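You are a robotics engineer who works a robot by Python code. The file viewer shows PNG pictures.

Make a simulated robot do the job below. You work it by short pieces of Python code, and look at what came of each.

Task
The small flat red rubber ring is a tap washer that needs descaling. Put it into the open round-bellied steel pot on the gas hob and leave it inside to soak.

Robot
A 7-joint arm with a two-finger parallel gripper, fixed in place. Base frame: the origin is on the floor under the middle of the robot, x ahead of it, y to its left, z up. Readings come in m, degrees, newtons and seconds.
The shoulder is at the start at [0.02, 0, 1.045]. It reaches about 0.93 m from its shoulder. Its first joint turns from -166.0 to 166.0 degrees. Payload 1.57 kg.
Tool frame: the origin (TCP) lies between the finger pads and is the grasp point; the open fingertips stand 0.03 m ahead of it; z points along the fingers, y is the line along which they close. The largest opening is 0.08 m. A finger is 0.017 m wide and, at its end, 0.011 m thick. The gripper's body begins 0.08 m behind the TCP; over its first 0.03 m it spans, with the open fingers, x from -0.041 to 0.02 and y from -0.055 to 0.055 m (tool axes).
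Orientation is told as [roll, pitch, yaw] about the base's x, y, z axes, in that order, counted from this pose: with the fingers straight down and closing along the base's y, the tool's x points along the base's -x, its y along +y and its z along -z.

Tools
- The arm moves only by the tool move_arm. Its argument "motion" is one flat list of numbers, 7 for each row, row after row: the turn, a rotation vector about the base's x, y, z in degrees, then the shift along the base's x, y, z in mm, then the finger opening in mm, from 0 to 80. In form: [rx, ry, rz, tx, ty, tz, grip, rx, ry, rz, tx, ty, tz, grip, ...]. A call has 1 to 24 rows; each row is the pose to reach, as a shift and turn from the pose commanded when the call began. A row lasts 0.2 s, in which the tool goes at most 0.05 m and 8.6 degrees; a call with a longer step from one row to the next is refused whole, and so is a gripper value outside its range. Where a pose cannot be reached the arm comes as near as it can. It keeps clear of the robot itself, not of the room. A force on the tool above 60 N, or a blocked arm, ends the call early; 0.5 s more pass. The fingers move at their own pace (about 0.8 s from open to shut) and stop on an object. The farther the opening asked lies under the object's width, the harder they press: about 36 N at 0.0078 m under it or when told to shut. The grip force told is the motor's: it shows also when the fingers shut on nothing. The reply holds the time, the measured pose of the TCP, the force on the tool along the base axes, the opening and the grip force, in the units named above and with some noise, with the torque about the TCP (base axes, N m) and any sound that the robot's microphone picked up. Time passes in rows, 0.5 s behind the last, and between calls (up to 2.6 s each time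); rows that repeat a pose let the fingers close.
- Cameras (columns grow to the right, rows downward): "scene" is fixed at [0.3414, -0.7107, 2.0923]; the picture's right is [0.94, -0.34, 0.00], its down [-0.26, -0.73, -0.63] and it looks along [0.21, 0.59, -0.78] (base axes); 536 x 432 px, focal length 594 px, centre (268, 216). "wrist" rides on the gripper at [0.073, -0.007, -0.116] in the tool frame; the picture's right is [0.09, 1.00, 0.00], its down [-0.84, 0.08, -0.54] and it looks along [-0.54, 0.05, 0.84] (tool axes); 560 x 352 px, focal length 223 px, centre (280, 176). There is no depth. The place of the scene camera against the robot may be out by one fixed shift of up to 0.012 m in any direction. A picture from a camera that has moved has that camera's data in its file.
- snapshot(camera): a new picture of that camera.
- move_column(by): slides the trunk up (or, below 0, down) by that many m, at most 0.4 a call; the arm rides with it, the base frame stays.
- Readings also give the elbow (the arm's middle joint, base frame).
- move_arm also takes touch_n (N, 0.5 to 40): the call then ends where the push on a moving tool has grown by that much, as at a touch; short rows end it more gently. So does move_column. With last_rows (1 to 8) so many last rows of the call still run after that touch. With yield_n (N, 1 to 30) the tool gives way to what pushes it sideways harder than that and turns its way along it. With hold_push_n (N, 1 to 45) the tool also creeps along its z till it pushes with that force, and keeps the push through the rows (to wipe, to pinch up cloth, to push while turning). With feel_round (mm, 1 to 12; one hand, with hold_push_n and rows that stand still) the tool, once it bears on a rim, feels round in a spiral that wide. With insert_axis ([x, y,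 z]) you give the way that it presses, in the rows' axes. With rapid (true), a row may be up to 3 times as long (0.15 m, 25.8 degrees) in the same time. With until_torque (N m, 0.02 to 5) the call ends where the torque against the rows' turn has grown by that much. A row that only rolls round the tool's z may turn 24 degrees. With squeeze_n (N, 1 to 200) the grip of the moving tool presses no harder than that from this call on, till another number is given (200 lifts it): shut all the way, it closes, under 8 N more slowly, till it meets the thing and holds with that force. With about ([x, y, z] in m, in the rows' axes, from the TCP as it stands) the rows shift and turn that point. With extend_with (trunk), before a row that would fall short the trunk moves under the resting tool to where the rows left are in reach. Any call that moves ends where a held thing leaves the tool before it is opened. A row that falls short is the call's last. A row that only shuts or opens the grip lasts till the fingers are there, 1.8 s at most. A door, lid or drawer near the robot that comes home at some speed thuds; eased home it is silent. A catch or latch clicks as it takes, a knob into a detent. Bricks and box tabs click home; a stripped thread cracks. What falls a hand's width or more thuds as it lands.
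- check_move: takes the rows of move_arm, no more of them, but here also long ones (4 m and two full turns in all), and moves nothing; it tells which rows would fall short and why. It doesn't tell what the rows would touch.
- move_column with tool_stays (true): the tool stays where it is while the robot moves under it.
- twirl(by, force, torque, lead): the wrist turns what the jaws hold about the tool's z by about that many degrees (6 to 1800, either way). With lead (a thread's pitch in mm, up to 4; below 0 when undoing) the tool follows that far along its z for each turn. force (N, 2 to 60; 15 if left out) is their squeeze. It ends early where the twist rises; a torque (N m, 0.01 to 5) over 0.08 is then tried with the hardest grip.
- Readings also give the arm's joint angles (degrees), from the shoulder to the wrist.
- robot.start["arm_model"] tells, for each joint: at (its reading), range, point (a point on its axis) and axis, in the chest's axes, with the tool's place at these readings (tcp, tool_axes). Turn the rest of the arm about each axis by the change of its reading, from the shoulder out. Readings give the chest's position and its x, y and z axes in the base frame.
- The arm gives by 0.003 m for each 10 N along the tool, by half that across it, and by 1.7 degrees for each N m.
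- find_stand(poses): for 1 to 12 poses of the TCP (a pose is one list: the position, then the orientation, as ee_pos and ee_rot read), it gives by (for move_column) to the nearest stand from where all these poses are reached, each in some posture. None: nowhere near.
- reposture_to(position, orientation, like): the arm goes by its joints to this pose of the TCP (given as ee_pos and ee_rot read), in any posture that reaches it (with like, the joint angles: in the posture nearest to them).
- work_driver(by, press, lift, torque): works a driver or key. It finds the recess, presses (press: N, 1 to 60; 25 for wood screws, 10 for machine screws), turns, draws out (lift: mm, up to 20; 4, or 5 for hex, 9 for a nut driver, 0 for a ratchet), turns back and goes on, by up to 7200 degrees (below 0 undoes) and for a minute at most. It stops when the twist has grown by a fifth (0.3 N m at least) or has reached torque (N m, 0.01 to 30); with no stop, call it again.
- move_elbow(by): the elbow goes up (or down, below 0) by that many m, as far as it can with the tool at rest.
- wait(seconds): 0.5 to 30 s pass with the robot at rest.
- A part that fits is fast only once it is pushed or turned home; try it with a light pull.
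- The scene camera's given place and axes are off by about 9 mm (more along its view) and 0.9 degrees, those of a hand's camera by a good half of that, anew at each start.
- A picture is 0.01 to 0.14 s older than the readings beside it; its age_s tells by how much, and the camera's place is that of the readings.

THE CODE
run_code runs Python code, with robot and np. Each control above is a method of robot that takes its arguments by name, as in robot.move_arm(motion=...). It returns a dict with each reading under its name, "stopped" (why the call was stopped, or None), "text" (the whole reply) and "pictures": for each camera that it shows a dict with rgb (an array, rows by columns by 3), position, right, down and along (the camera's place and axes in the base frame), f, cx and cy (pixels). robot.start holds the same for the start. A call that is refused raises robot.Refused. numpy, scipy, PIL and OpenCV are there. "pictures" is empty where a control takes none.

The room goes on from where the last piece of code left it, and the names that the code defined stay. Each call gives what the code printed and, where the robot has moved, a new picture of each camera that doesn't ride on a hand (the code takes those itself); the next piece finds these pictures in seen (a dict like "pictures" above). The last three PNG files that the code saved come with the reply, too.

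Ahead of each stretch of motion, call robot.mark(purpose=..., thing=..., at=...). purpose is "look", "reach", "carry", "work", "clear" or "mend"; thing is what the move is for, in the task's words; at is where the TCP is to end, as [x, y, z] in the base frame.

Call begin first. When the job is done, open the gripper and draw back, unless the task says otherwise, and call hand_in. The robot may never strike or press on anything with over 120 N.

Request:
begin()

```text
The code runs in /workdir/runs/start0.
time_s: 0.0
ee_pos: [0.3915, 0.0488, 1.2396]
ee_rot: [0.1, 0.0, -0.1]
wrist_force: [0.1, 0.0, -0.5]
moment: [-0.02, -0.03, -0.03]
finger_gap: 0.0798
grasp_force: 0.0
joint angles: [-6.6, 0.6, 0.8, 85.0, 0.0, 94.4, 7.4]
elbow: [0.0601, 0.0055, 1.4039]
trunk travel left (down, up): [-0.225, 0.255]
chest position: [0.0003, 0.0008, 1.0451]
chest axes: [[1.0, 0.0, 0.0], [0.0, 1.0, 0.0], [0.0, 0.0, 1.0]]
at 0 s; pictures: scene
```

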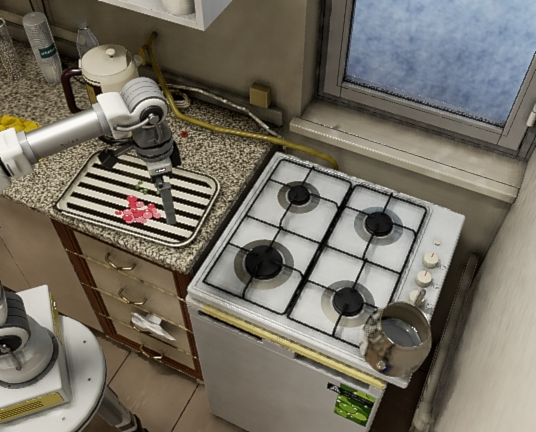

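```python
from PIL import Image
import json
print({k:v for k,v in robot.start.items() if k not in ('pictures','text')})
s=robot.snapshot(camera='scene')['pictures']['scene']
w=robot.snapshot(camera='wrist')['pictures']['wrist']
for p in (s,w): print({k:v for k,v in p.items() if k!='rgb'})
def save(p,name,box=None,sc=2):
    im=Image.fromarray(p['rgb'] if isinstance(p,dict) else p)
    if box: im=im.crop(box)
    im=im.resize((im.width*sc,im.height*sc),Image.LANCZOS); im.save(name)
save(s,'s.png',sc=3); save(w,'w.png',sc=3); save(s,'s2.png',(130,90,250,190),8)
```

```text
{'stopped': None, 'time_s': 0.0, 'ee_pos': [0.3915, 0.0488, 1.2396], 'ee_rot': [0.1, 0.0, -0.1], 'wrist_force': [0.1, 0.0, -0.5], 'moment': [-0.02, -0.03, -0.03], 'finger_gap': 0.0798, 'grasp_force': 0.0, 'joint angles': [-6.6, 0.6, 0.8, 85.0, 0.0, 94.4, 7.4], 'elbow': [0.0601, 0.0055, 1.4039], 'trunk travel left (down, up)': [-0.225, 0.255], 'chest position': [0.0003, 0.0008, 1.0451], 'chest axes': [[1.0, 0.0, 0.0], [0.0, 1.0, 0.0], [0.0, 0.0, 1.0]], 'arm_model': {'at': [-6.63, 0.65, 0.79, 84.99, -0.01, 94.36, 7.42], 'range': [[-164.0, 164.0], [-84.0, 118.0], [-147.0, 147.0], [2.0, 147.0], [-164.0, 164.0], [-115.0, 115.0], [-172.0, 172.0]], 'point': [[0.02, 0.0, -0.14], [0.02, 0.0, 0.0], [0.0212, 0.0001, 0.108], [0.058, 0.0049, 0.3596], [0.163, 0.0185, 0.402], [0.3916, 0.0483, 0.4195], [0.3916, 0.0483, 0.3495]], 'axis': [[0.0, 0.0, -1.0], [-0.1154, 0.9933, 0.0], [0.0112, 0.0013, 0.9999], [-0.1291, 0.9916, 0.0002], [0.9888, 0.1287, 0.076], [-0.1291, 0.9916, -0.0001], [0.0, -0.0001, -1.0]], 'slides': [False, False, False, False, False, False, False], 'tcp': [0.3916, 0.0483, 0.1945], 'tool_axes': [[-1.0, 0.0001, 0.0], [0.0001, 1.0, -0.0001], [0.0, -0.0001, -1.0]]}}
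{'position': array([ 0.3414, -0.7107,  2.0923]), 'right': array([ 0.941 , -0.3385,  0.    ]), 'down': array([-0.2631, -0.7314, -0.6291]), 'along': array([ 0.213 ,  0.592 , -0.7773]), 'f': 593.5, 'cx': 268.0, 'cy': 216.0, 'age_s': 0.087}
{'position': array([0.3193, 0.0422, 1.3545]), 'right': array([-9.060e-02,  9.959e-01,  2.000e-04]), 'down': array([0.8369, 0.0761, 0.5421]), 'along': array([ 0.5398,  0.0493, -0.8403]), 'f': 223.0, 'cx': 280.0, 'cy': 176.0, 'age_s': 0.095}
at 0 s; pictures: s.png, w.png, s2.png
```

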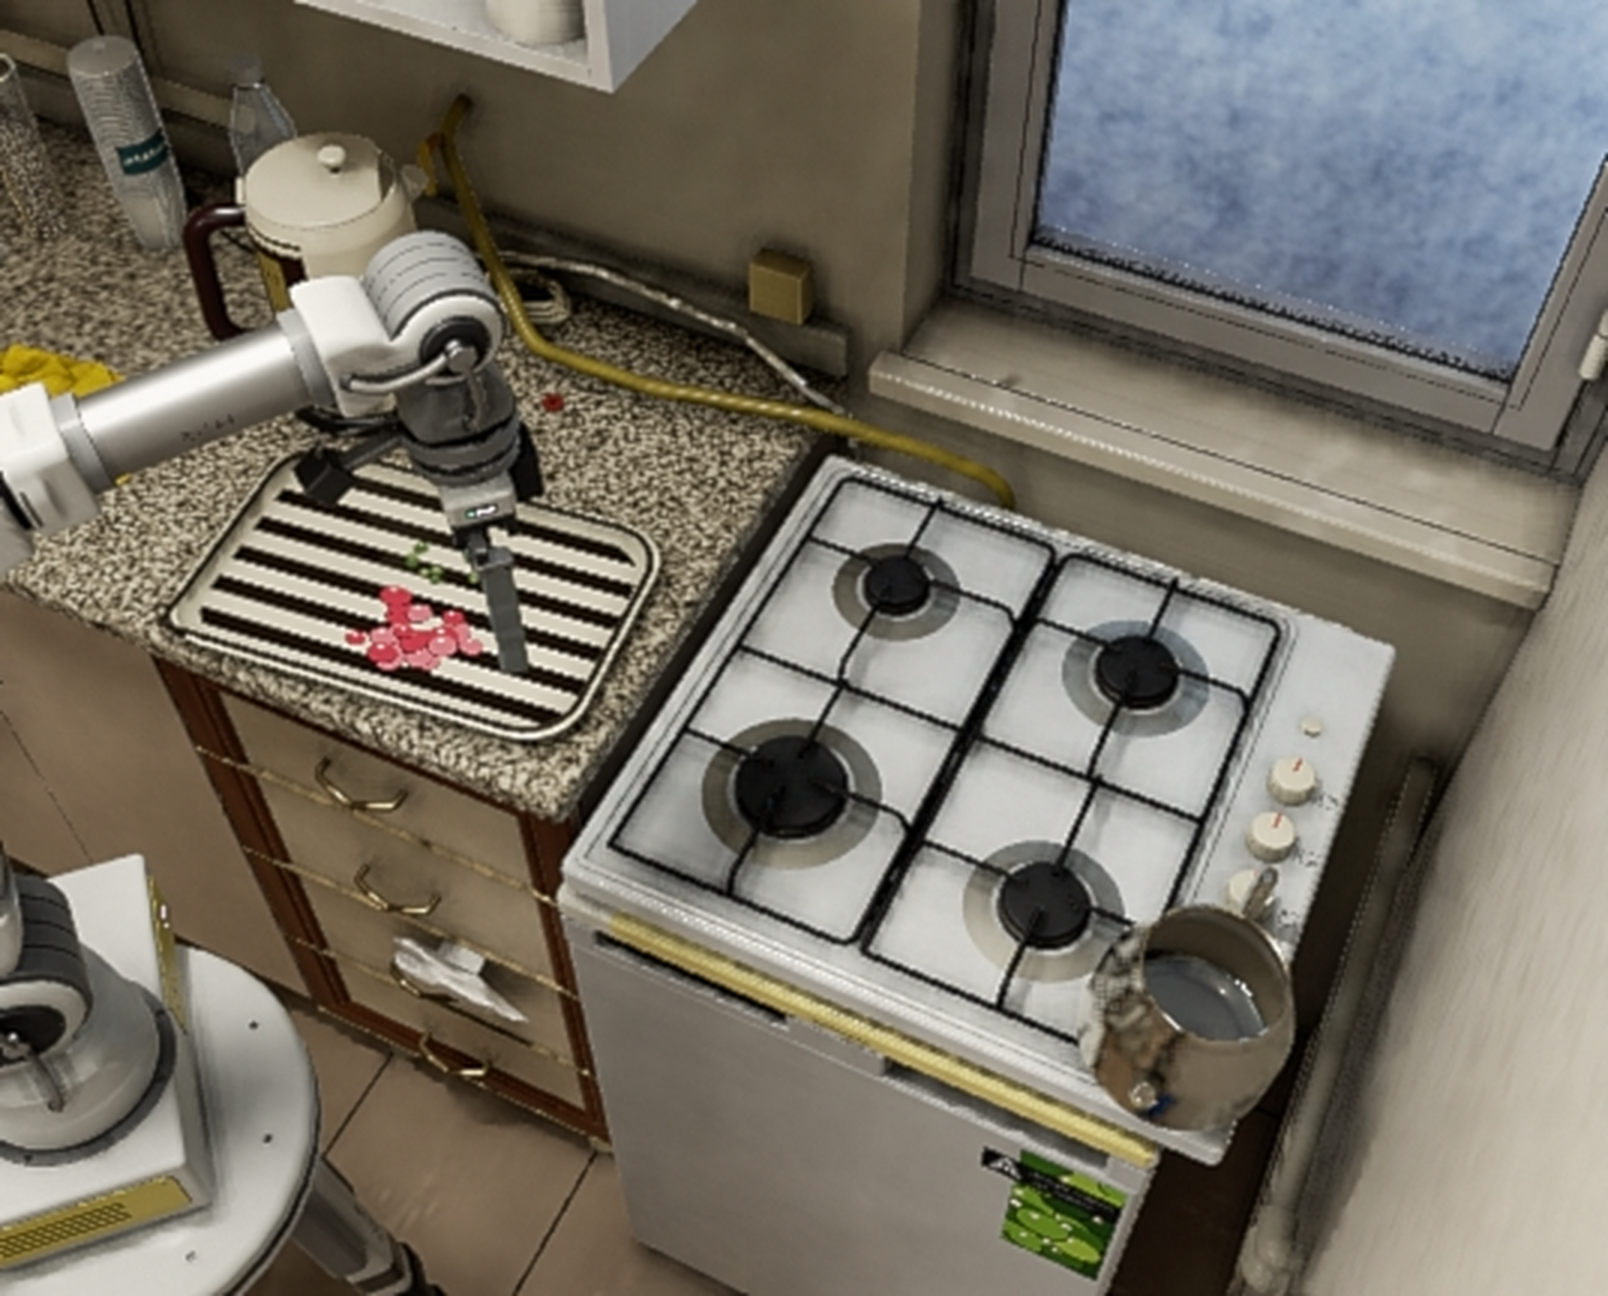

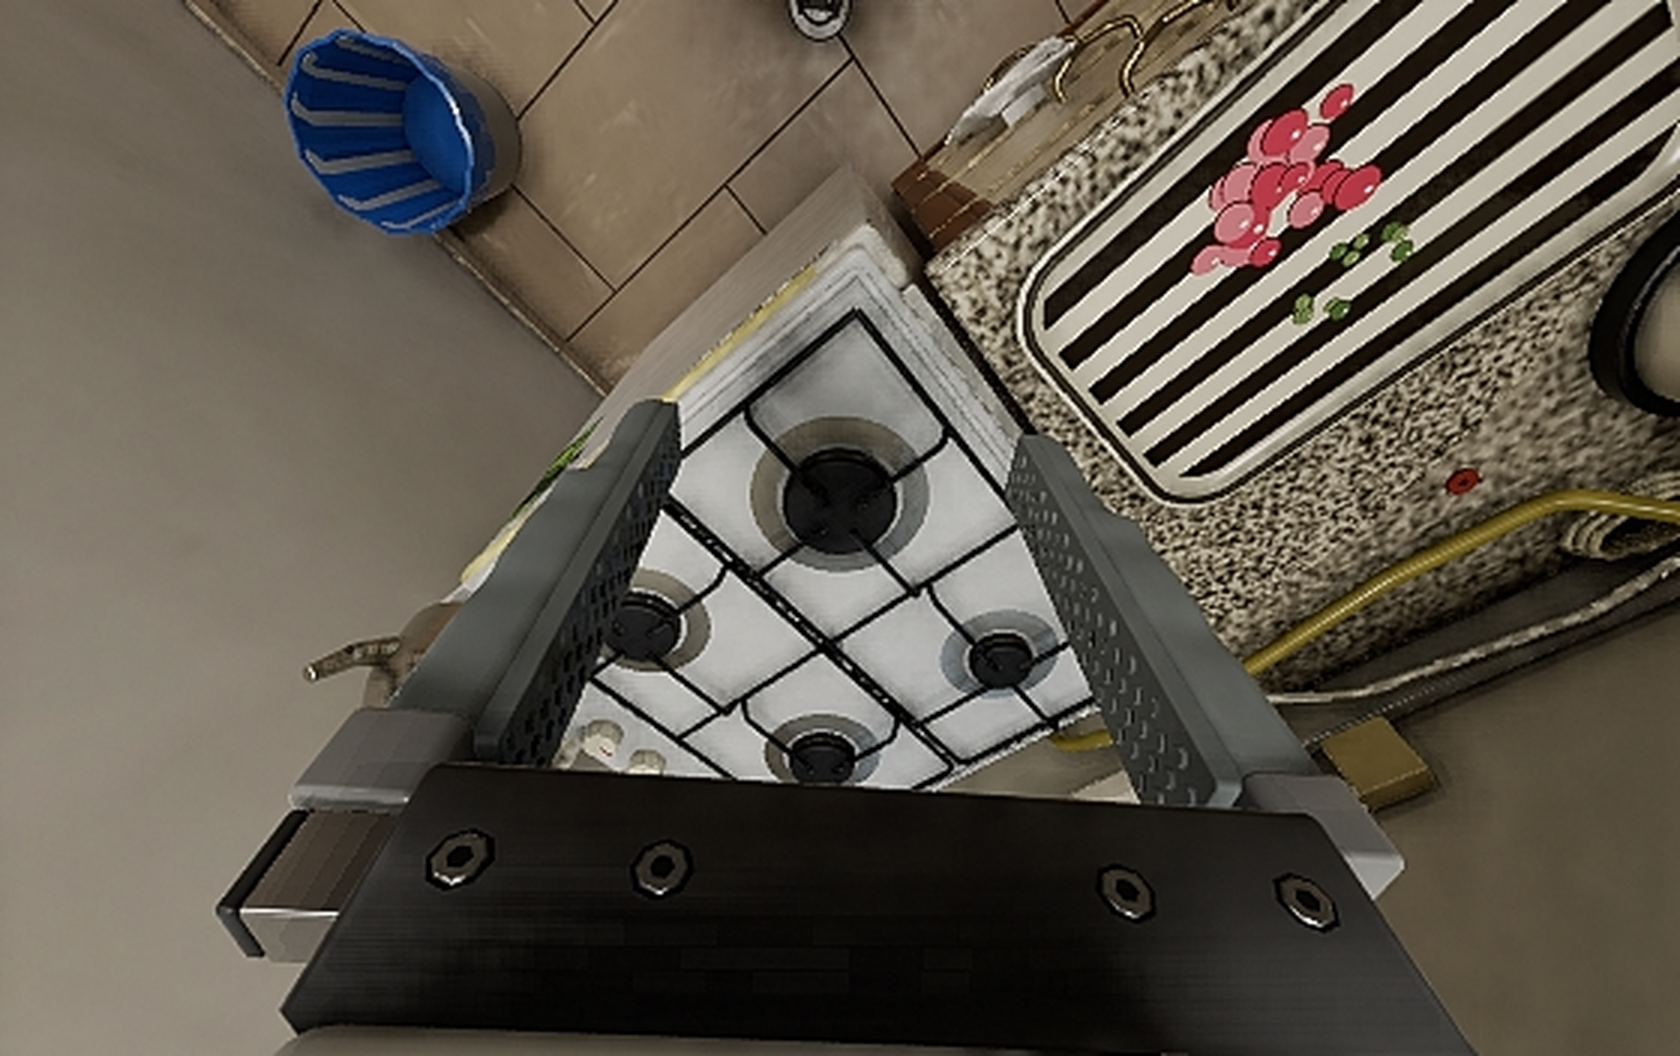

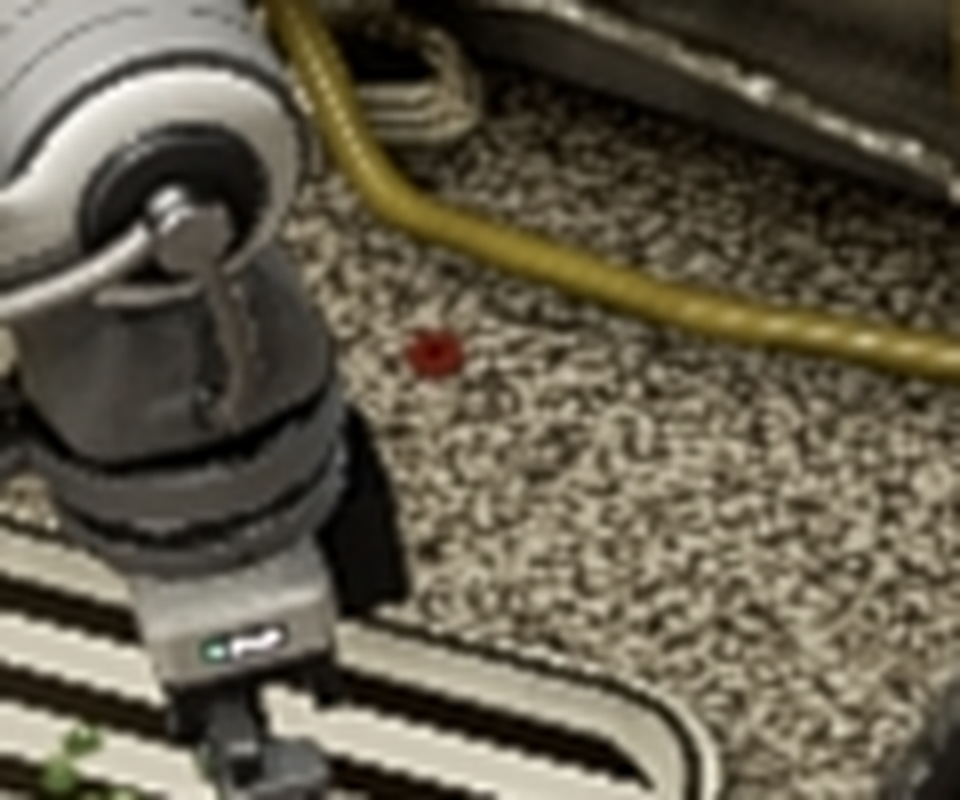

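```python
def ray(p,u,v):
    d=p['along']+p['right']*(u-p['cx'])/p['f']+p['down']*(v-p['cy'])/p['f']
    return np.array(p['position']),d/np.linalg.norm(d)
def tri(*obs):
    A=np.zeros((3,3));b=np.zeros(3);R=[ray(*o) for o in obs]
    for o,d in R:
        M=np.eye(3)-np.outer(d,d);A+=M;b+=M@o
    x=np.linalg.solve(A,b)
    return x,[round(float(np.linalg.norm(np.cross(x-o,d))),4) for o,d in R]
def onz(p,u,v,z):
    o,d=ray(p,u,v);return o+d*(z-o[2])/d[2]
def proj(p,X):
    d=np.array(X)-p['position'];z=d@p['along']
    return np.array([p['cx']+p['f']*(d@p['right'])/z,p['cy']+p['f']*(d@p['down'])/z])
np.set_printoptions(precision=4,suppress=True)
s0,w0=s,w
pairs={'washer':((184.4,134.1),(487.6,160.5)),
'burnFL':((790/3,785/3),(840/3,502/3)),
'burnBL':((896/3,583/3),(1001/3,661/3)),
'burnBR':((1137/3,668/3),(822/3,762/3)),
'burnFR':((1044/3,900/3),(643/3,627/3)),
'gridcorner':((612/3,846/3),(857/3,312/3)),
'pothandle':((1270/3,875/3),(310/3,672/3)),
'grape':((355/3,637/3),(1337/3,101/3)),
'countercorner':((555/3,812/3),(930/3,268/3)),
}
for k,(a,b) in pairs.items(): print(k,*tri((s,*a),(w,*b)))
save(s,'s2.png',(340,270,460,400),8)
save(w,'w2.png',(440,120,540,200),10)
save(w,'w3.png',(80,170,200,270),8)
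```

```text
washer [0.5522 0.618  0.8437] [0.0072, 0.0072]
burnFL [0.6058 0.0716 0.8827] [0.0083, 0.0083]
burnBL [0.7724 0.2472 0.8786] [0.0082, 0.0082]
burnBR [0.9296 0.0823 0.886 ] [0.0071, 0.0071]
burnFR [ 0.7562 -0.0991  0.884 ] [0.0082, 0.0082]
gridcorner [0.4515 0.0676 0.882 ] [0.0078, 0.0078]
pothandle [ 0.7597 -0.269   1.0628] [0.0885, 0.0885]
grape [0.3036 0.2862 0.9626] [0.0047, 0.0047]
countercorner [0.4168 0.1125 0.8862] [0.0074, 0.0074]
at 0 s; pictures: s2.png, w2.png, w3.png
```

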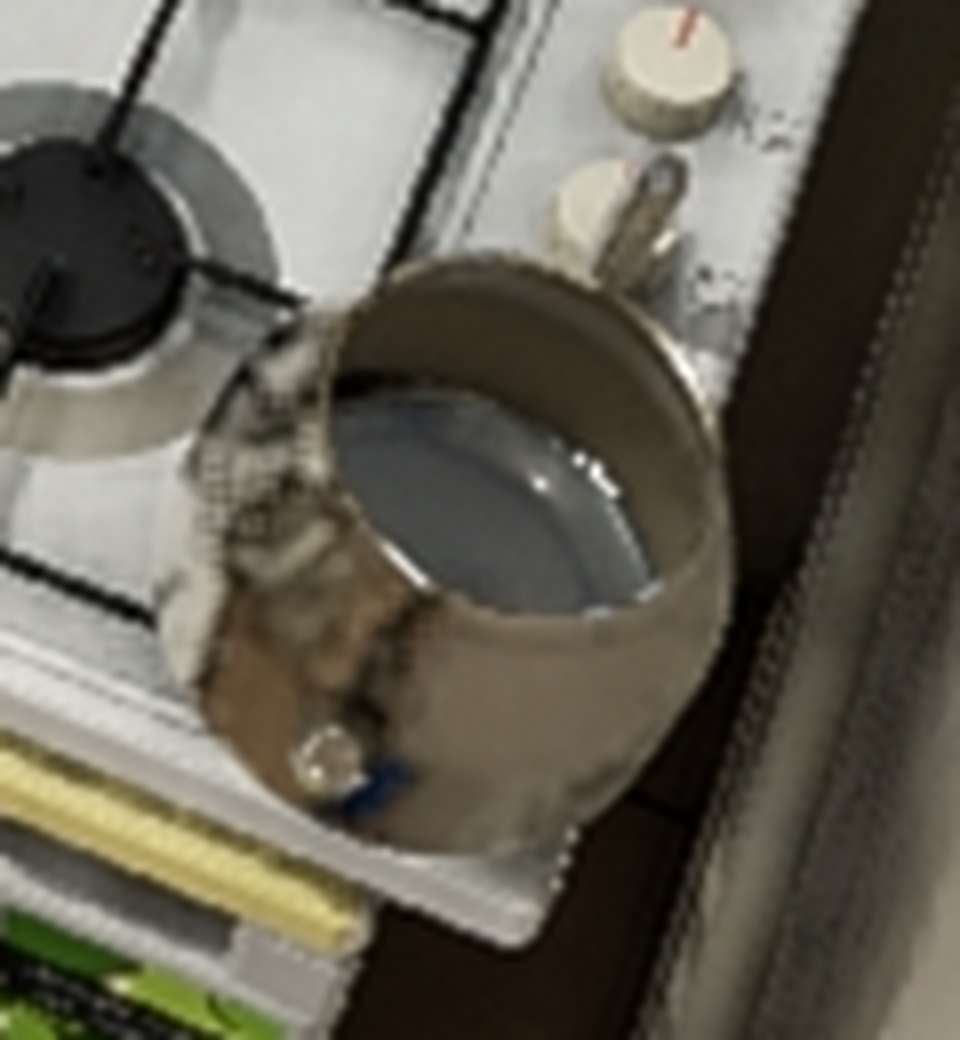

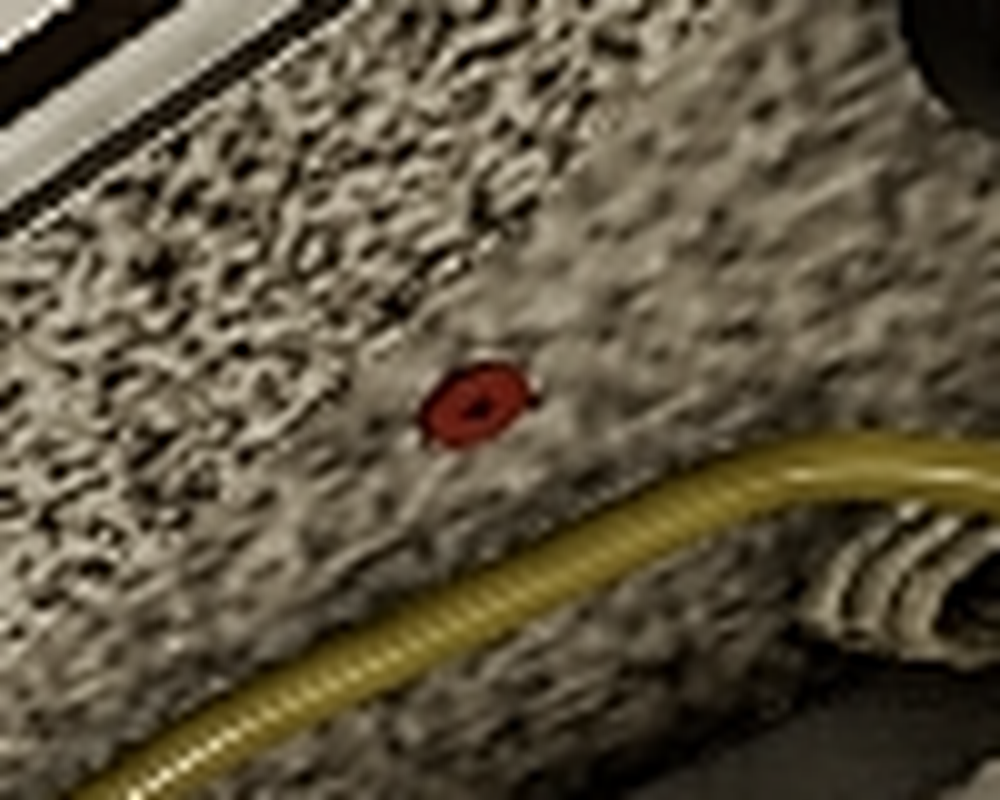

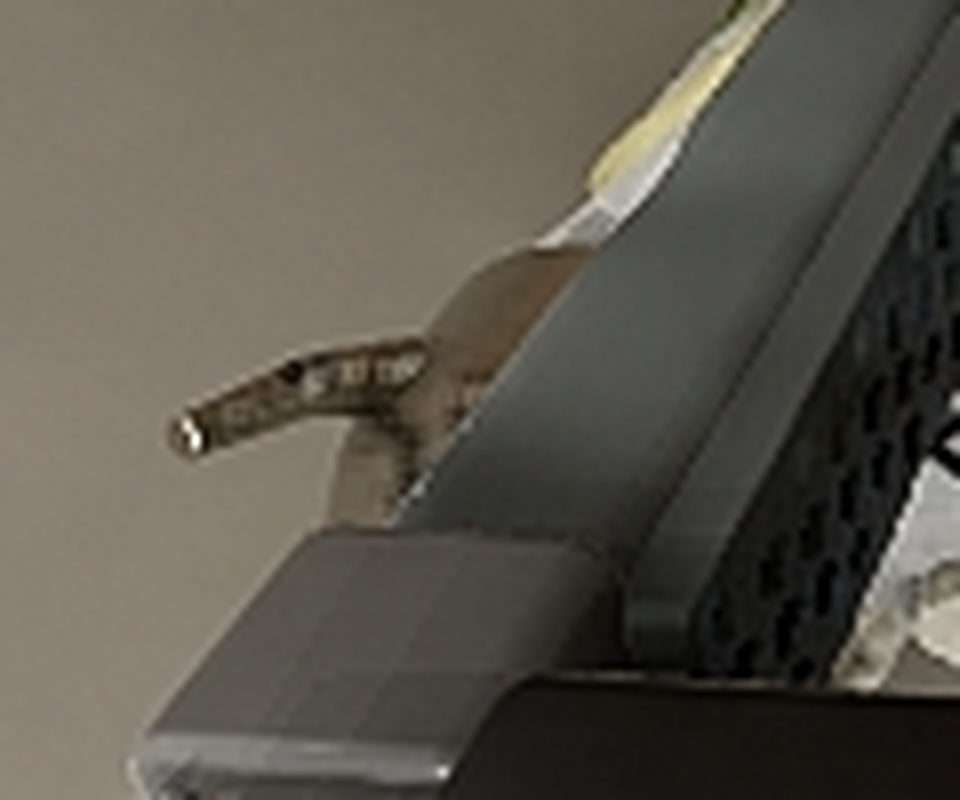

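```python
for z in (0.87,0.885,0.9):
    print(z,onz(s,184.4,134.1,z),onz(w,487.6,160.5,z))
z=0.89
print('kettle base',onz(w,1592/3,340/3,z),onz(w,1640/3,410/3,z),onz(w,1650/3,230/3,z))
print('hose',[onz(w,u/3,v/3,z+.01) for u,v in((1260,665),(1480,530),(1570,500),(1670,510))])
print('tray',[onz(w,u/3,v/3,z+.015) for u,v in((1200,505),(1400,375),(1600,245))])
print('wall foot',[onz(s,u/3,v/3,z) for u,v in((840,410),(600,305))])
for zz in (1.35,1.45,1.55): print('cupboard',zz,onz(s,610/3,90/3,zz),onz(s,697/3,2/3,zz),onz(s,297/3,2/3,zz))
for zz in (1.0,1.05,1.1): print('kettle top',zz,onz(s,315/3,185/3,zz),onz(s,425/3,178/3,zz))
print('spout',*tri((s,340+330/8,270+762/8),(w,80+190/8,170+435/8)))
for zz in (0.98,1.02,1.06): print('pot mouth',zz,onz(s,340+522/8,270+437/8,zz),onz(s,340+328/8,270+400/8,zz),onz(s,340+716/8,270+470/8,zz))
print('hob corners',[onz(s,u/3,v/3,0.87) for u,v in((565,865),(1220,1160),(1392,650),(832,458))])
print(robot.find_stand(poses=[[0.53,0.56,0.92,0,0,45],[0.75,-0.25,1.05,0,0,0],[0.75,-0.25,1.15,0,0,0]]))
```

```text
0.87 [0.5481 0.6003 0.87  ] [0.5386 0.5782 0.87  ]
0.885 [0.5455 0.5842 0.885 ] [0.5318 0.5616 0.885 ]
0.9 [0.543  0.5681 0.9   ] [0.525 0.545 0.9  ]
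kettle base [0.4142 0.5792 0.89  ] [0.4602 0.6512 0.89  ] [0.3439 0.5667 0.89  ]
hose [array([0.7271, 0.4724, 0.9   ]), array([0.5663, 0.5855, 0.9   ]), array([0.5331, 0.639 , 0.9   ]), array([0.5346, 0.7244, 0.9   ])]
tray [array([0.5612, 0.3471, 0.905 ]), array([0.4464, 0.4457, 0.905 ]), array([0.3541, 0.5249, 0.905 ])]
wall foot [array([0.8048, 0.4738, 0.89  ]), array([0.627 , 0.7034, 0.89  ])]
cupboard 1.35 [0.5882 0.3872 1.35  ] [0.682  0.4759 1.35  ] [0.3962 0.5787 1.35  ]
cupboard 1.45 [0.555  0.2393 1.45  ] [0.6361 0.3161 1.45  ] [0.3888 0.405  1.45  ]
cupboard 1.55 [0.5217 0.0914 1.55  ] [0.5902 0.1562 1.55  ] [0.3814 0.2313 1.55  ]
kettle top 1.0 [0.3823 0.8469 1.    ] [0.4882 0.821  1.    ]
kettle top 1.05 [0.3804 0.7756 1.05  ] [0.4815 0.7509 1.05  ]
kettle top 1.1 [0.3786 0.7043 1.1   ] [0.4748 0.6808 1.1   ]
spout [ 0.7172 -0.3128  0.9988] [0.0061, 0.0061]
pot mouth 0.98 [ 0.8181 -0.2373  0.98  ] [ 0.7751 -0.2102  0.98  ] [ 0.8612 -0.263   0.98  ]
pot mouth 1.02 [ 0.8009 -0.2543  1.02  ] [ 0.7595 -0.2282  1.02  ] [ 0.8425 -0.2791  1.02  ]
pot mouth 1.06 [ 0.7838 -0.2713  1.06  ] [ 0.7439 -0.2462  1.06  ] [ 0.8238 -0.2952  1.06  ]
hob corners [array([0.4196, 0.0741, 0.87  ]), array([ 0.7971, -0.3247,  0.87  ]), array([1.1638, 0.0425, 0.87  ]), array([0.7818, 0.4334, 0.87  ])]
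{'stopped': None, 'text': 'by: None', 'by': None, 'pictures': {}}
at 0 s; pictures: scene
```

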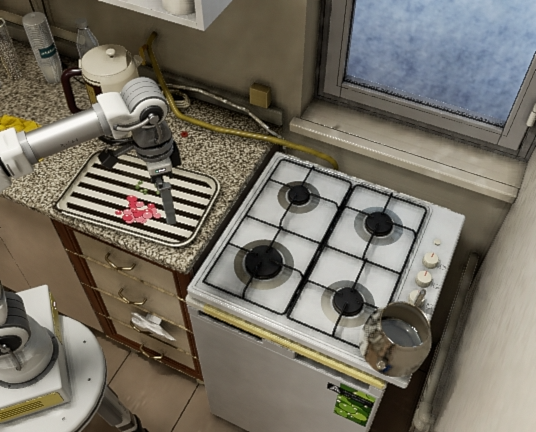

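```python
from scipy.spatial.transform import Rotation as Ro
R0=np.diag([-1.,1,-1])
def Rtool(yaw,tilt): # tilt>0: fingers point outward along yaw
    return Ro.from_euler('z',yaw,degrees=True)*Ro.from_euler('y',-tilt,degrees=True)
cur_p=np.array(robot.start['ee_pos']); cur_R=Ro.from_euler('xyz',robot.start['ee_rot'],degrees=True)
def row(p,R,g,p0=None,Rr=None):
    p0=cur_p if p0 is None else p0; Rr=cur_R if Rr is None else Rr
    return list((R*Rr.inv()).as_rotvec(degrees=True))+list((np.array(p)-p0)*1000)+[g]
for tilt in (10,15,20,25,30):
    R=Rtool(47,tilt); z=R.apply([0,0,-1])
    tip=np.array([0.532,0.562,0.888]); p=tip-0.03*z
    print(tilt,p,R.as_euler('xyz',degrees=True),robot.check_move(motion=[float(x) for x in row(p,R,40)])['text'])
for tilt in (30,35,40,45,50):
    R=Rtool(-18,tilt); z=R.apply([0,0,-1])
    tip=np.array([0.795,-0.26,1.02]); p=tip-0.03*z
    print(tilt,p,robot.check_move(motion=[float(x) for x in row(p,R,40)])['text'])
```

```text
10 [0.5284 0.5582 0.9175] [  0. -10.  47.] would fall short: row 1 (row 1: the arm is stretched; short by 0.029 m and 2.0 degrees; no clear posture reaches the last pose from here; it does with the tool turned by [30.0, 1.0, 4.0] degrees about the base axes; with extend_with the robot looks for a place from which the rows are in reach)
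15 [0.5267 0.5563 0.917 ] [  0. -15.  47.] every row is in reach
20 [0.525  0.5545 0.9162] [  0. -20.  47.] every row is in reach
25 [0.5234 0.5527 0.9152] [  0. -25.  47.] every row is in reach
30 [0.5218 0.551  0.914 ] [  0. -30.  47.] every row is in reach
30 [ 0.7807 -0.2554  1.046 ] would fall short: row 1 (row 1: the arm is stretched; short by 0.023 m and 1.0 degrees; the last pose is in reach with the trunk moved by 0.05 m; with extend_with the robot looks for a place from which the rows are in reach)
35 [ 0.7786 -0.2547  1.0446] every row is in reach
40 [ 0.7767 -0.254   1.043 ] every row is in reach
45 [ 0.7748 -0.2534  1.0412] every row is in reach
50 [ 0.7731 -0.2529  1.0393] every row is in reach
at 0 s; pictures: scene
```

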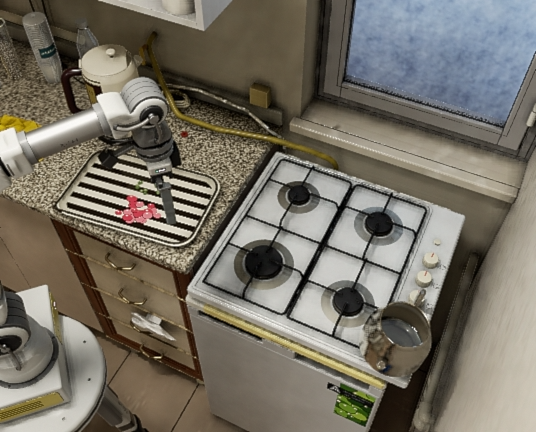

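```python
from scipy.spatial.transform import Slerp
cur_g=80.
def ease(t): return 0.5-0.5*np.cos(np.pi*t)
def bez(P,t):
    P=[np.array(p,float) for p in P]
    while len(P)>1: P=[a*(1-t)+b*t for a,b in zip(P[:-1],P[1:])]
    return P[0]
def plan(ctrl,R,g,n,ez=ease):
    P=[cur_p]+list(ctrl); ts=np.linspace(0,1,400); pts=np.array([bez(P,t) for t in ts])
    L=np.r_[0,np.cumsum(np.linalg.norm(np.diff(pts,axis=0),axis=1))]
    sl=Slerp([0,1],Ro.concatenate([cur_R,R])); out=[]
    for i in range(1,n+1):
        a=min(1,ez(i/n)); t=np.interp(a*L[-1],L,ts) if L[-1]>1e-6 else a
        out.append((bez(P,t),sl(a),cur_g+(g-cur_g)*a))
    return out
def flat(pl): return [float(x) for p,R,g in pl for x in row(p,R,g)]
def go(pl,**kw):
    global cur_p,cur_R,cur_g,last
    last=robot.move_arm(motion=flat(pl),**kw)
    cur_p,cur_R,cur_g=np.array(pl[-1][0]),pl[-1][1],pl[-1][2]
    print(last['text']); return last
Rg=Rtool(47,20); zg=Rg.apply([0,0,-1])
W=np.array([0.532,0.562,0.888])
pre=W-0.03*zg-0.09*zg
pl=plan([[0.44,0.27,1.07],pre-0.07*zg-np.array([0.02,0.06,0.02]),pre],Rg,44,19)
for p,R,g in pl:
    wr=p-0.225*R.apply([0,0,-1]); print(p,'wrist n,t,z',round((wr[0]+wr[1])*.707,3),round((wr[1]-wr[0])*.707,3),round(wr[2],3))
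c=robot.check_move(motion=flat(pl)); print(c['text'])
if c['text'].startswith('every'):
    robot.mark(purpose='reach',thing='red rubber tap washer',at=[float(x) for x in W-0.03*zg])
    go(pl)
    w1=robot.snapshot(camera='wrist')['pictures']['wrist']; save(w1,'w.png',sc=3)
```

```text
[0.3921 0.0518 1.2373] wrist n,t,z 0.313 -0.241 1.462
[0.3941 0.0606 1.2307] wrist n,t,z 0.319 -0.235 1.456
[0.3972 0.0752 1.2199] wrist n,t,z 0.329 -0.226 1.445
[0.4015 0.0953 1.2057] wrist n,t,z 0.343 -0.214 1.431
[0.4068 0.1205 1.1886] wrist n,t,z 0.36 -0.199 1.413
[0.413  0.1505 1.1695] wrist n,t,z 0.381 -0.181 1.394
[0.42   0.1846 1.1494] wrist n,t,z 0.404 -0.161 1.373
[0.4275 0.2221 1.129 ] wrist n,t,z 0.43 -0.139 1.352
[0.4355 0.2618 1.1093] wrist n,t,z 0.457 -0.116 1.331
[0.4438 0.3028 1.0908] wrist n,t,z 0.485 -0.093 1.312
[0.4522 0.3438 1.0739] wrist n,t,z 0.514 -0.071 1.293
[0.4607 0.3834 1.0589] wrist n,t,z 0.542 -0.05 1.277
[0.4692 0.4205 1.0457] wrist n,t,z 0.568 -0.031 1.262
[0.4776 0.4536 1.034 ] wrist n,t,z 0.593 -0.015 1.249
[0.4855 0.4817 1.0237] wrist n,t,z 0.614 -0.002 1.238
[0.4927 0.5039 1.0147] wrist n,t,z 0.632 0.007 1.228
[0.4987 0.5197 1.0074] wrist n,t,z 0.645 0.013 1.22
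[0.5026 0.5289 1.0025] wrist n,t,z 0.653 0.016 1.214
[0.504  0.532  1.0008] wrist n,t,z 0.656 0.017 1.212
every row is in reach
time_s: 4.5
ee_pos: [0.5037, 0.5312, 1.0019]
ee_rot: [-0.4, -20.0, 47.0]
wrist_force: [0.5, -0.4, 0.2]
moment: [-0.05, 0.03, 0.0]
finger_gap: 0.0446
grasp_force: 0.1
joint angles: [-40.7, 52.0, 17.1, 49.9, -16.6, 59.9, 7.9]
elbow: [0.2434, 0.2076, 1.2422]
joints allow a turn about the tool's z of: [180.0, -190.0]
trunk travel left (down, up): [-0.225, 0.255]
chest position: [0.0003, 0.0008, 1.0451]
chest axes: [[1.0, 0.0, 0.0], [0.0, 1.0, 0.0], [0.0, 0.0, 1.0]]
at 5 s; pictures: scene, w.png
```

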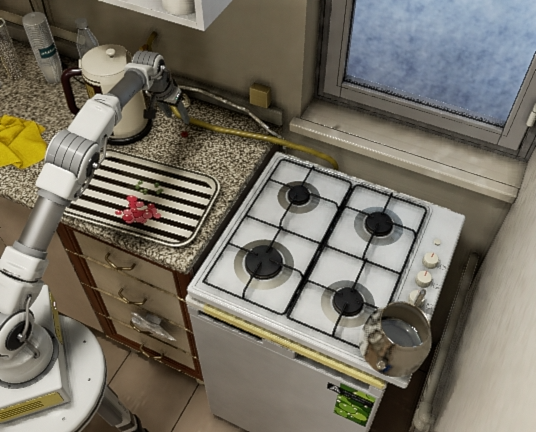

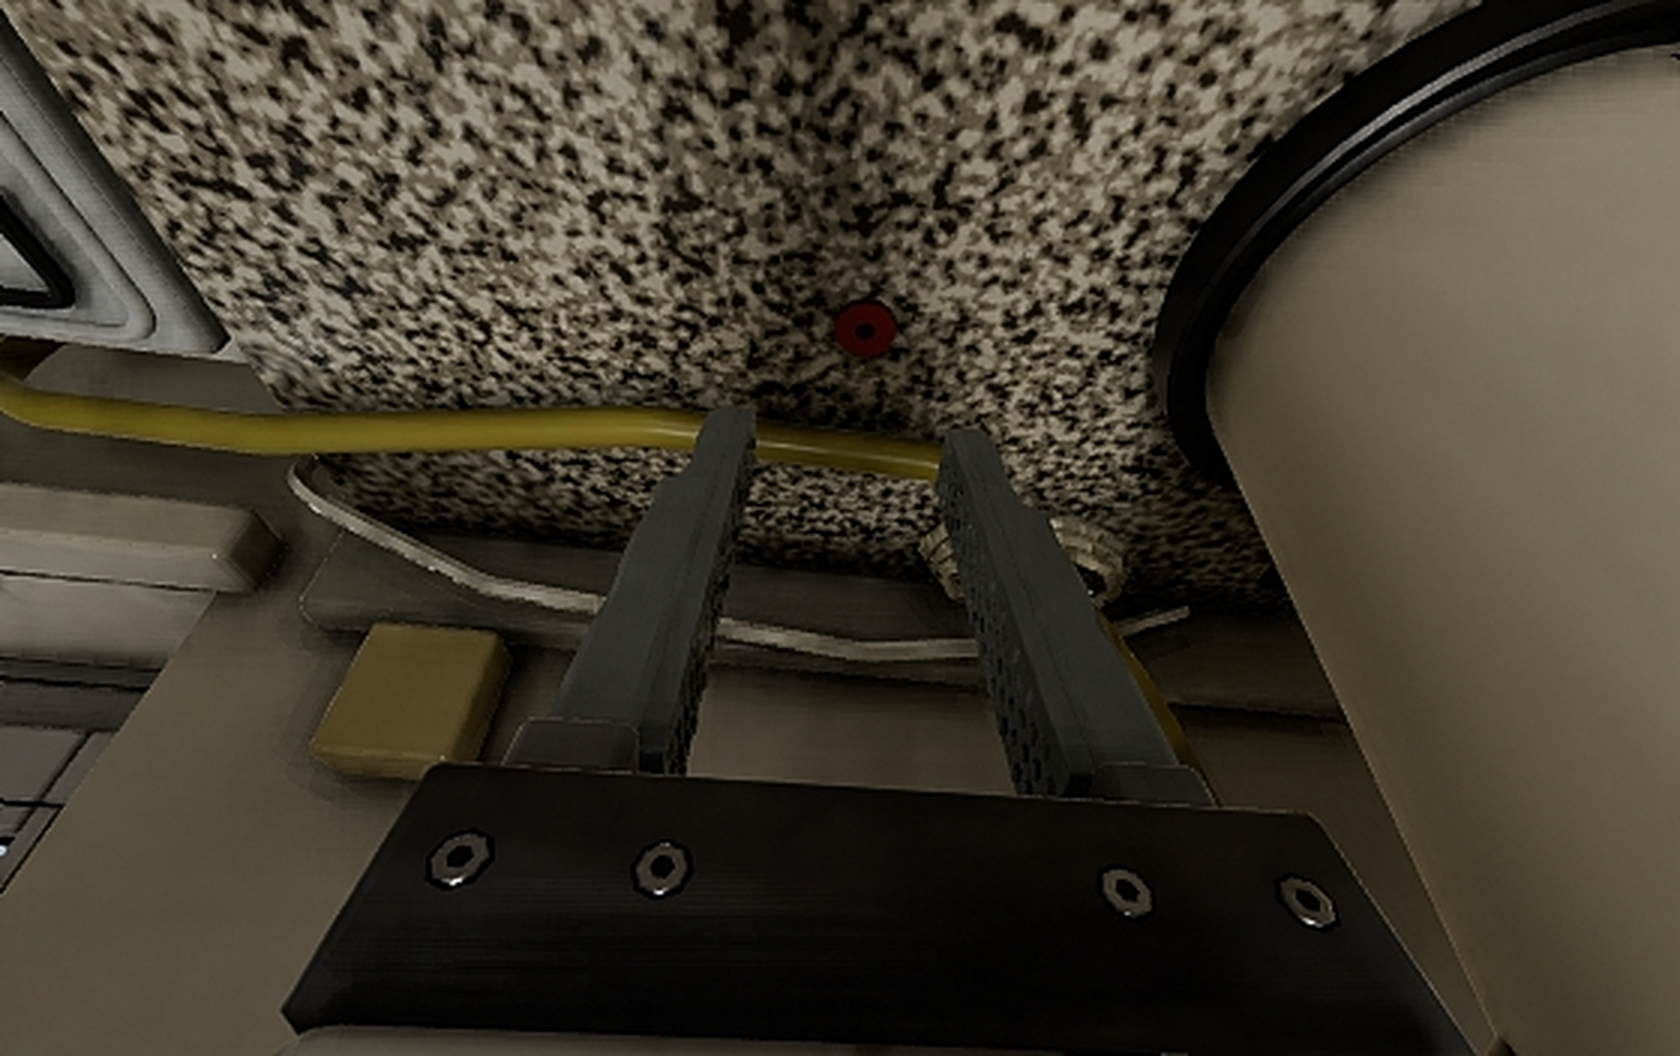

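```python
def red(p,box):
    a=p['rgb'].astype(float)[box[1]:box[3],box[0]:box[2]]
    m=(a[...,0]>1.9*a[...,1])&(a[...,0]>30)
    from scipy.ndimage import binary_fill_holes,label
    l,n=label(m); k=np.argmax(np.bincount(l.ravel())[1:])+1; m=binary_fill_holes(l==k)
    ys,xs=np.nonzero(m); return xs.mean()+box[0]+.5,ys.mean()+box[1]+.5,np.ptp(xs)+1,np.ptp(ys)+1,len(xs)
a0=red(w0,(470,145,505,175));a1=red(w1,(265,90,310,130));as_=red(s0,(175,125,195,145))
print(a0,a1,as_)
print('w0w1',tri((w0,*a0[:2]),(w1,*a1[:2])))
print('s w1',tri((s0,*as_[:2]),(w1,*a1[:2])))
print({k:v for k,v in w1.items() if k!='rgb'})
def toolR(r): return Ro.from_euler('xyz',r['ee_rot'],degrees=True).as_matrix()@R0
T=toolR(last);P=np.array(last['ee_pos'])
import cv2
im=cv2.resize(np.clip(w1['rgb'].astype(float)*1.7,0,255).astype(np.uint8),None,fx=8,fy=8,interpolation=cv2.INTER_CUBIC)
for sy in(-1,1):
  for x in(-.0085,.0085):
    for yy in (last['finger_gap']/2,last['finger_gap']/2+.011):
        uv=proj(w1,P+T@np.array([x,sy*yy,0.03])); print(sy,x,yy,uv); cv2.circle(im,tuple(int(q*8) for q in uv),4,(0,255,0),-1)
Image.fromarray(im[90*8:190*8,210*8:360*8]).save('w2.png')
for z in (0.87,0.88,0.89,0.9): print(z,onz(w1,*a1[:2],z))
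```

```text
(np.float64(487.54285714285714), np.float64(160.5857142857143), np.int64(12), np.int64(9), 70) (np.float64(288.6466165413534), np.float64(110.09022556390977), np.int64(21), np.int64(18), 266) (np.float64(184.60714285714286), np.float64(134.53571428571428), np.int64(7), np.int64(5), 28)
w0w1 (array([0.5339, 0.5749, 0.8715]), [0.0039, 0.0039])
s w1 (array([0.5377, 0.5786, 0.8779]), [0.0112, 0.0112])
{'position': array([0.435 , 0.4496, 1.0849]), 'right': array([-0.788 ,  0.6145, -0.037 ]), 'down': array([0.3493, 0.4958, 0.7952]), 'along': array([ 0.507 ,  0.6137, -0.6053]), 'f': 223.0, 'cx': 280.0, 'cy': 176.0, 'age_s': 0.099}
-1 -0.0085 0.0223 [247.3186 159.0242]
-1 -0.0085 0.033299999999999996 [232.2349 157.7767]
-1 0.0085 0.0223 [247.7173 137.4992]
-1 0.0085 0.033299999999999996 [231.7365 136.095 ]
1 -0.0085 0.0223 [307.3785 163.9912]
1 -0.0085 0.033299999999999996 [321.9266 165.1943]
1 0.0085 0.0223 [311.2815 143.0844]
1 0.0085 0.033299999999999996 [326.6622 144.4359]
0.87 [0.5303 0.5749 0.87  ]
0.88 [0.5258 0.5691 0.88  ]
0.89 [0.5214 0.5633 0.89  ]
0.9 [0.517  0.5574 0.9   ]
at 5 s; pictures: w2.png
```

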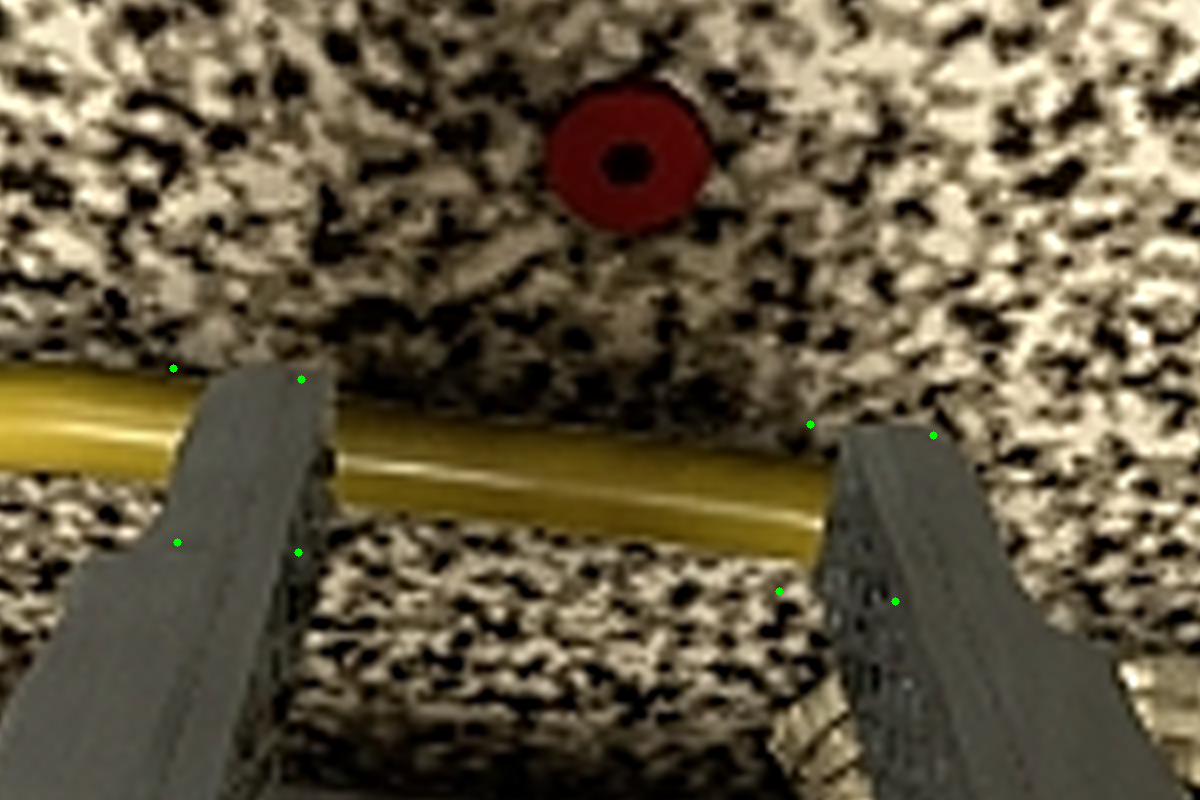

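```python
from scipy.optimize import least_squares
def adj(p,q,Tt=None):
    # q: rotation (camera axes) and shift (camera axes)
    B=np.array([p['right'],p['down'],p['along']]).T
    B2=B@Ro.from_rotvec(q[:3]).as_matrix()
    return dict(p,position=np.array(p['position'])+B@q[3:6],right=B2[:,0],down=B2[:,1],along=B2[:,2])
# top-down views of the counter for matching
def ortho(p,z,c,half=0.16,res=0.001):
    g=np.arange(-half,half,res); X,Y=np.meshgrid(c[0]+g,c[1]+g)
    D=np.stack([X,Y,np.full_like(X,z)],-1)-p['position']; zz=D@p['along']
    u=p['cx']+p['f']*(D@p['right'])/zz-.5; v=p['cy']+p['f']*(D@p['down'])/zz-.5
    return cv2.remap(p['rgb'],u.astype(np.float32),v.astype(np.float32),cv2.INTER_CUBIC)
c=(0.56,0.50)
O=[ortho(p,0.872,c) for p in (w0,w1,s0)]
O[1]=np.clip(O[1]*1.4,0,255).astype(np.uint8)
save(np.hstack(O),'o.png',sc=2)
save(w0,'w2.png',(200,120,370,180),8)
```

```text
at 5 s; pictures: o.png, w2.png
```

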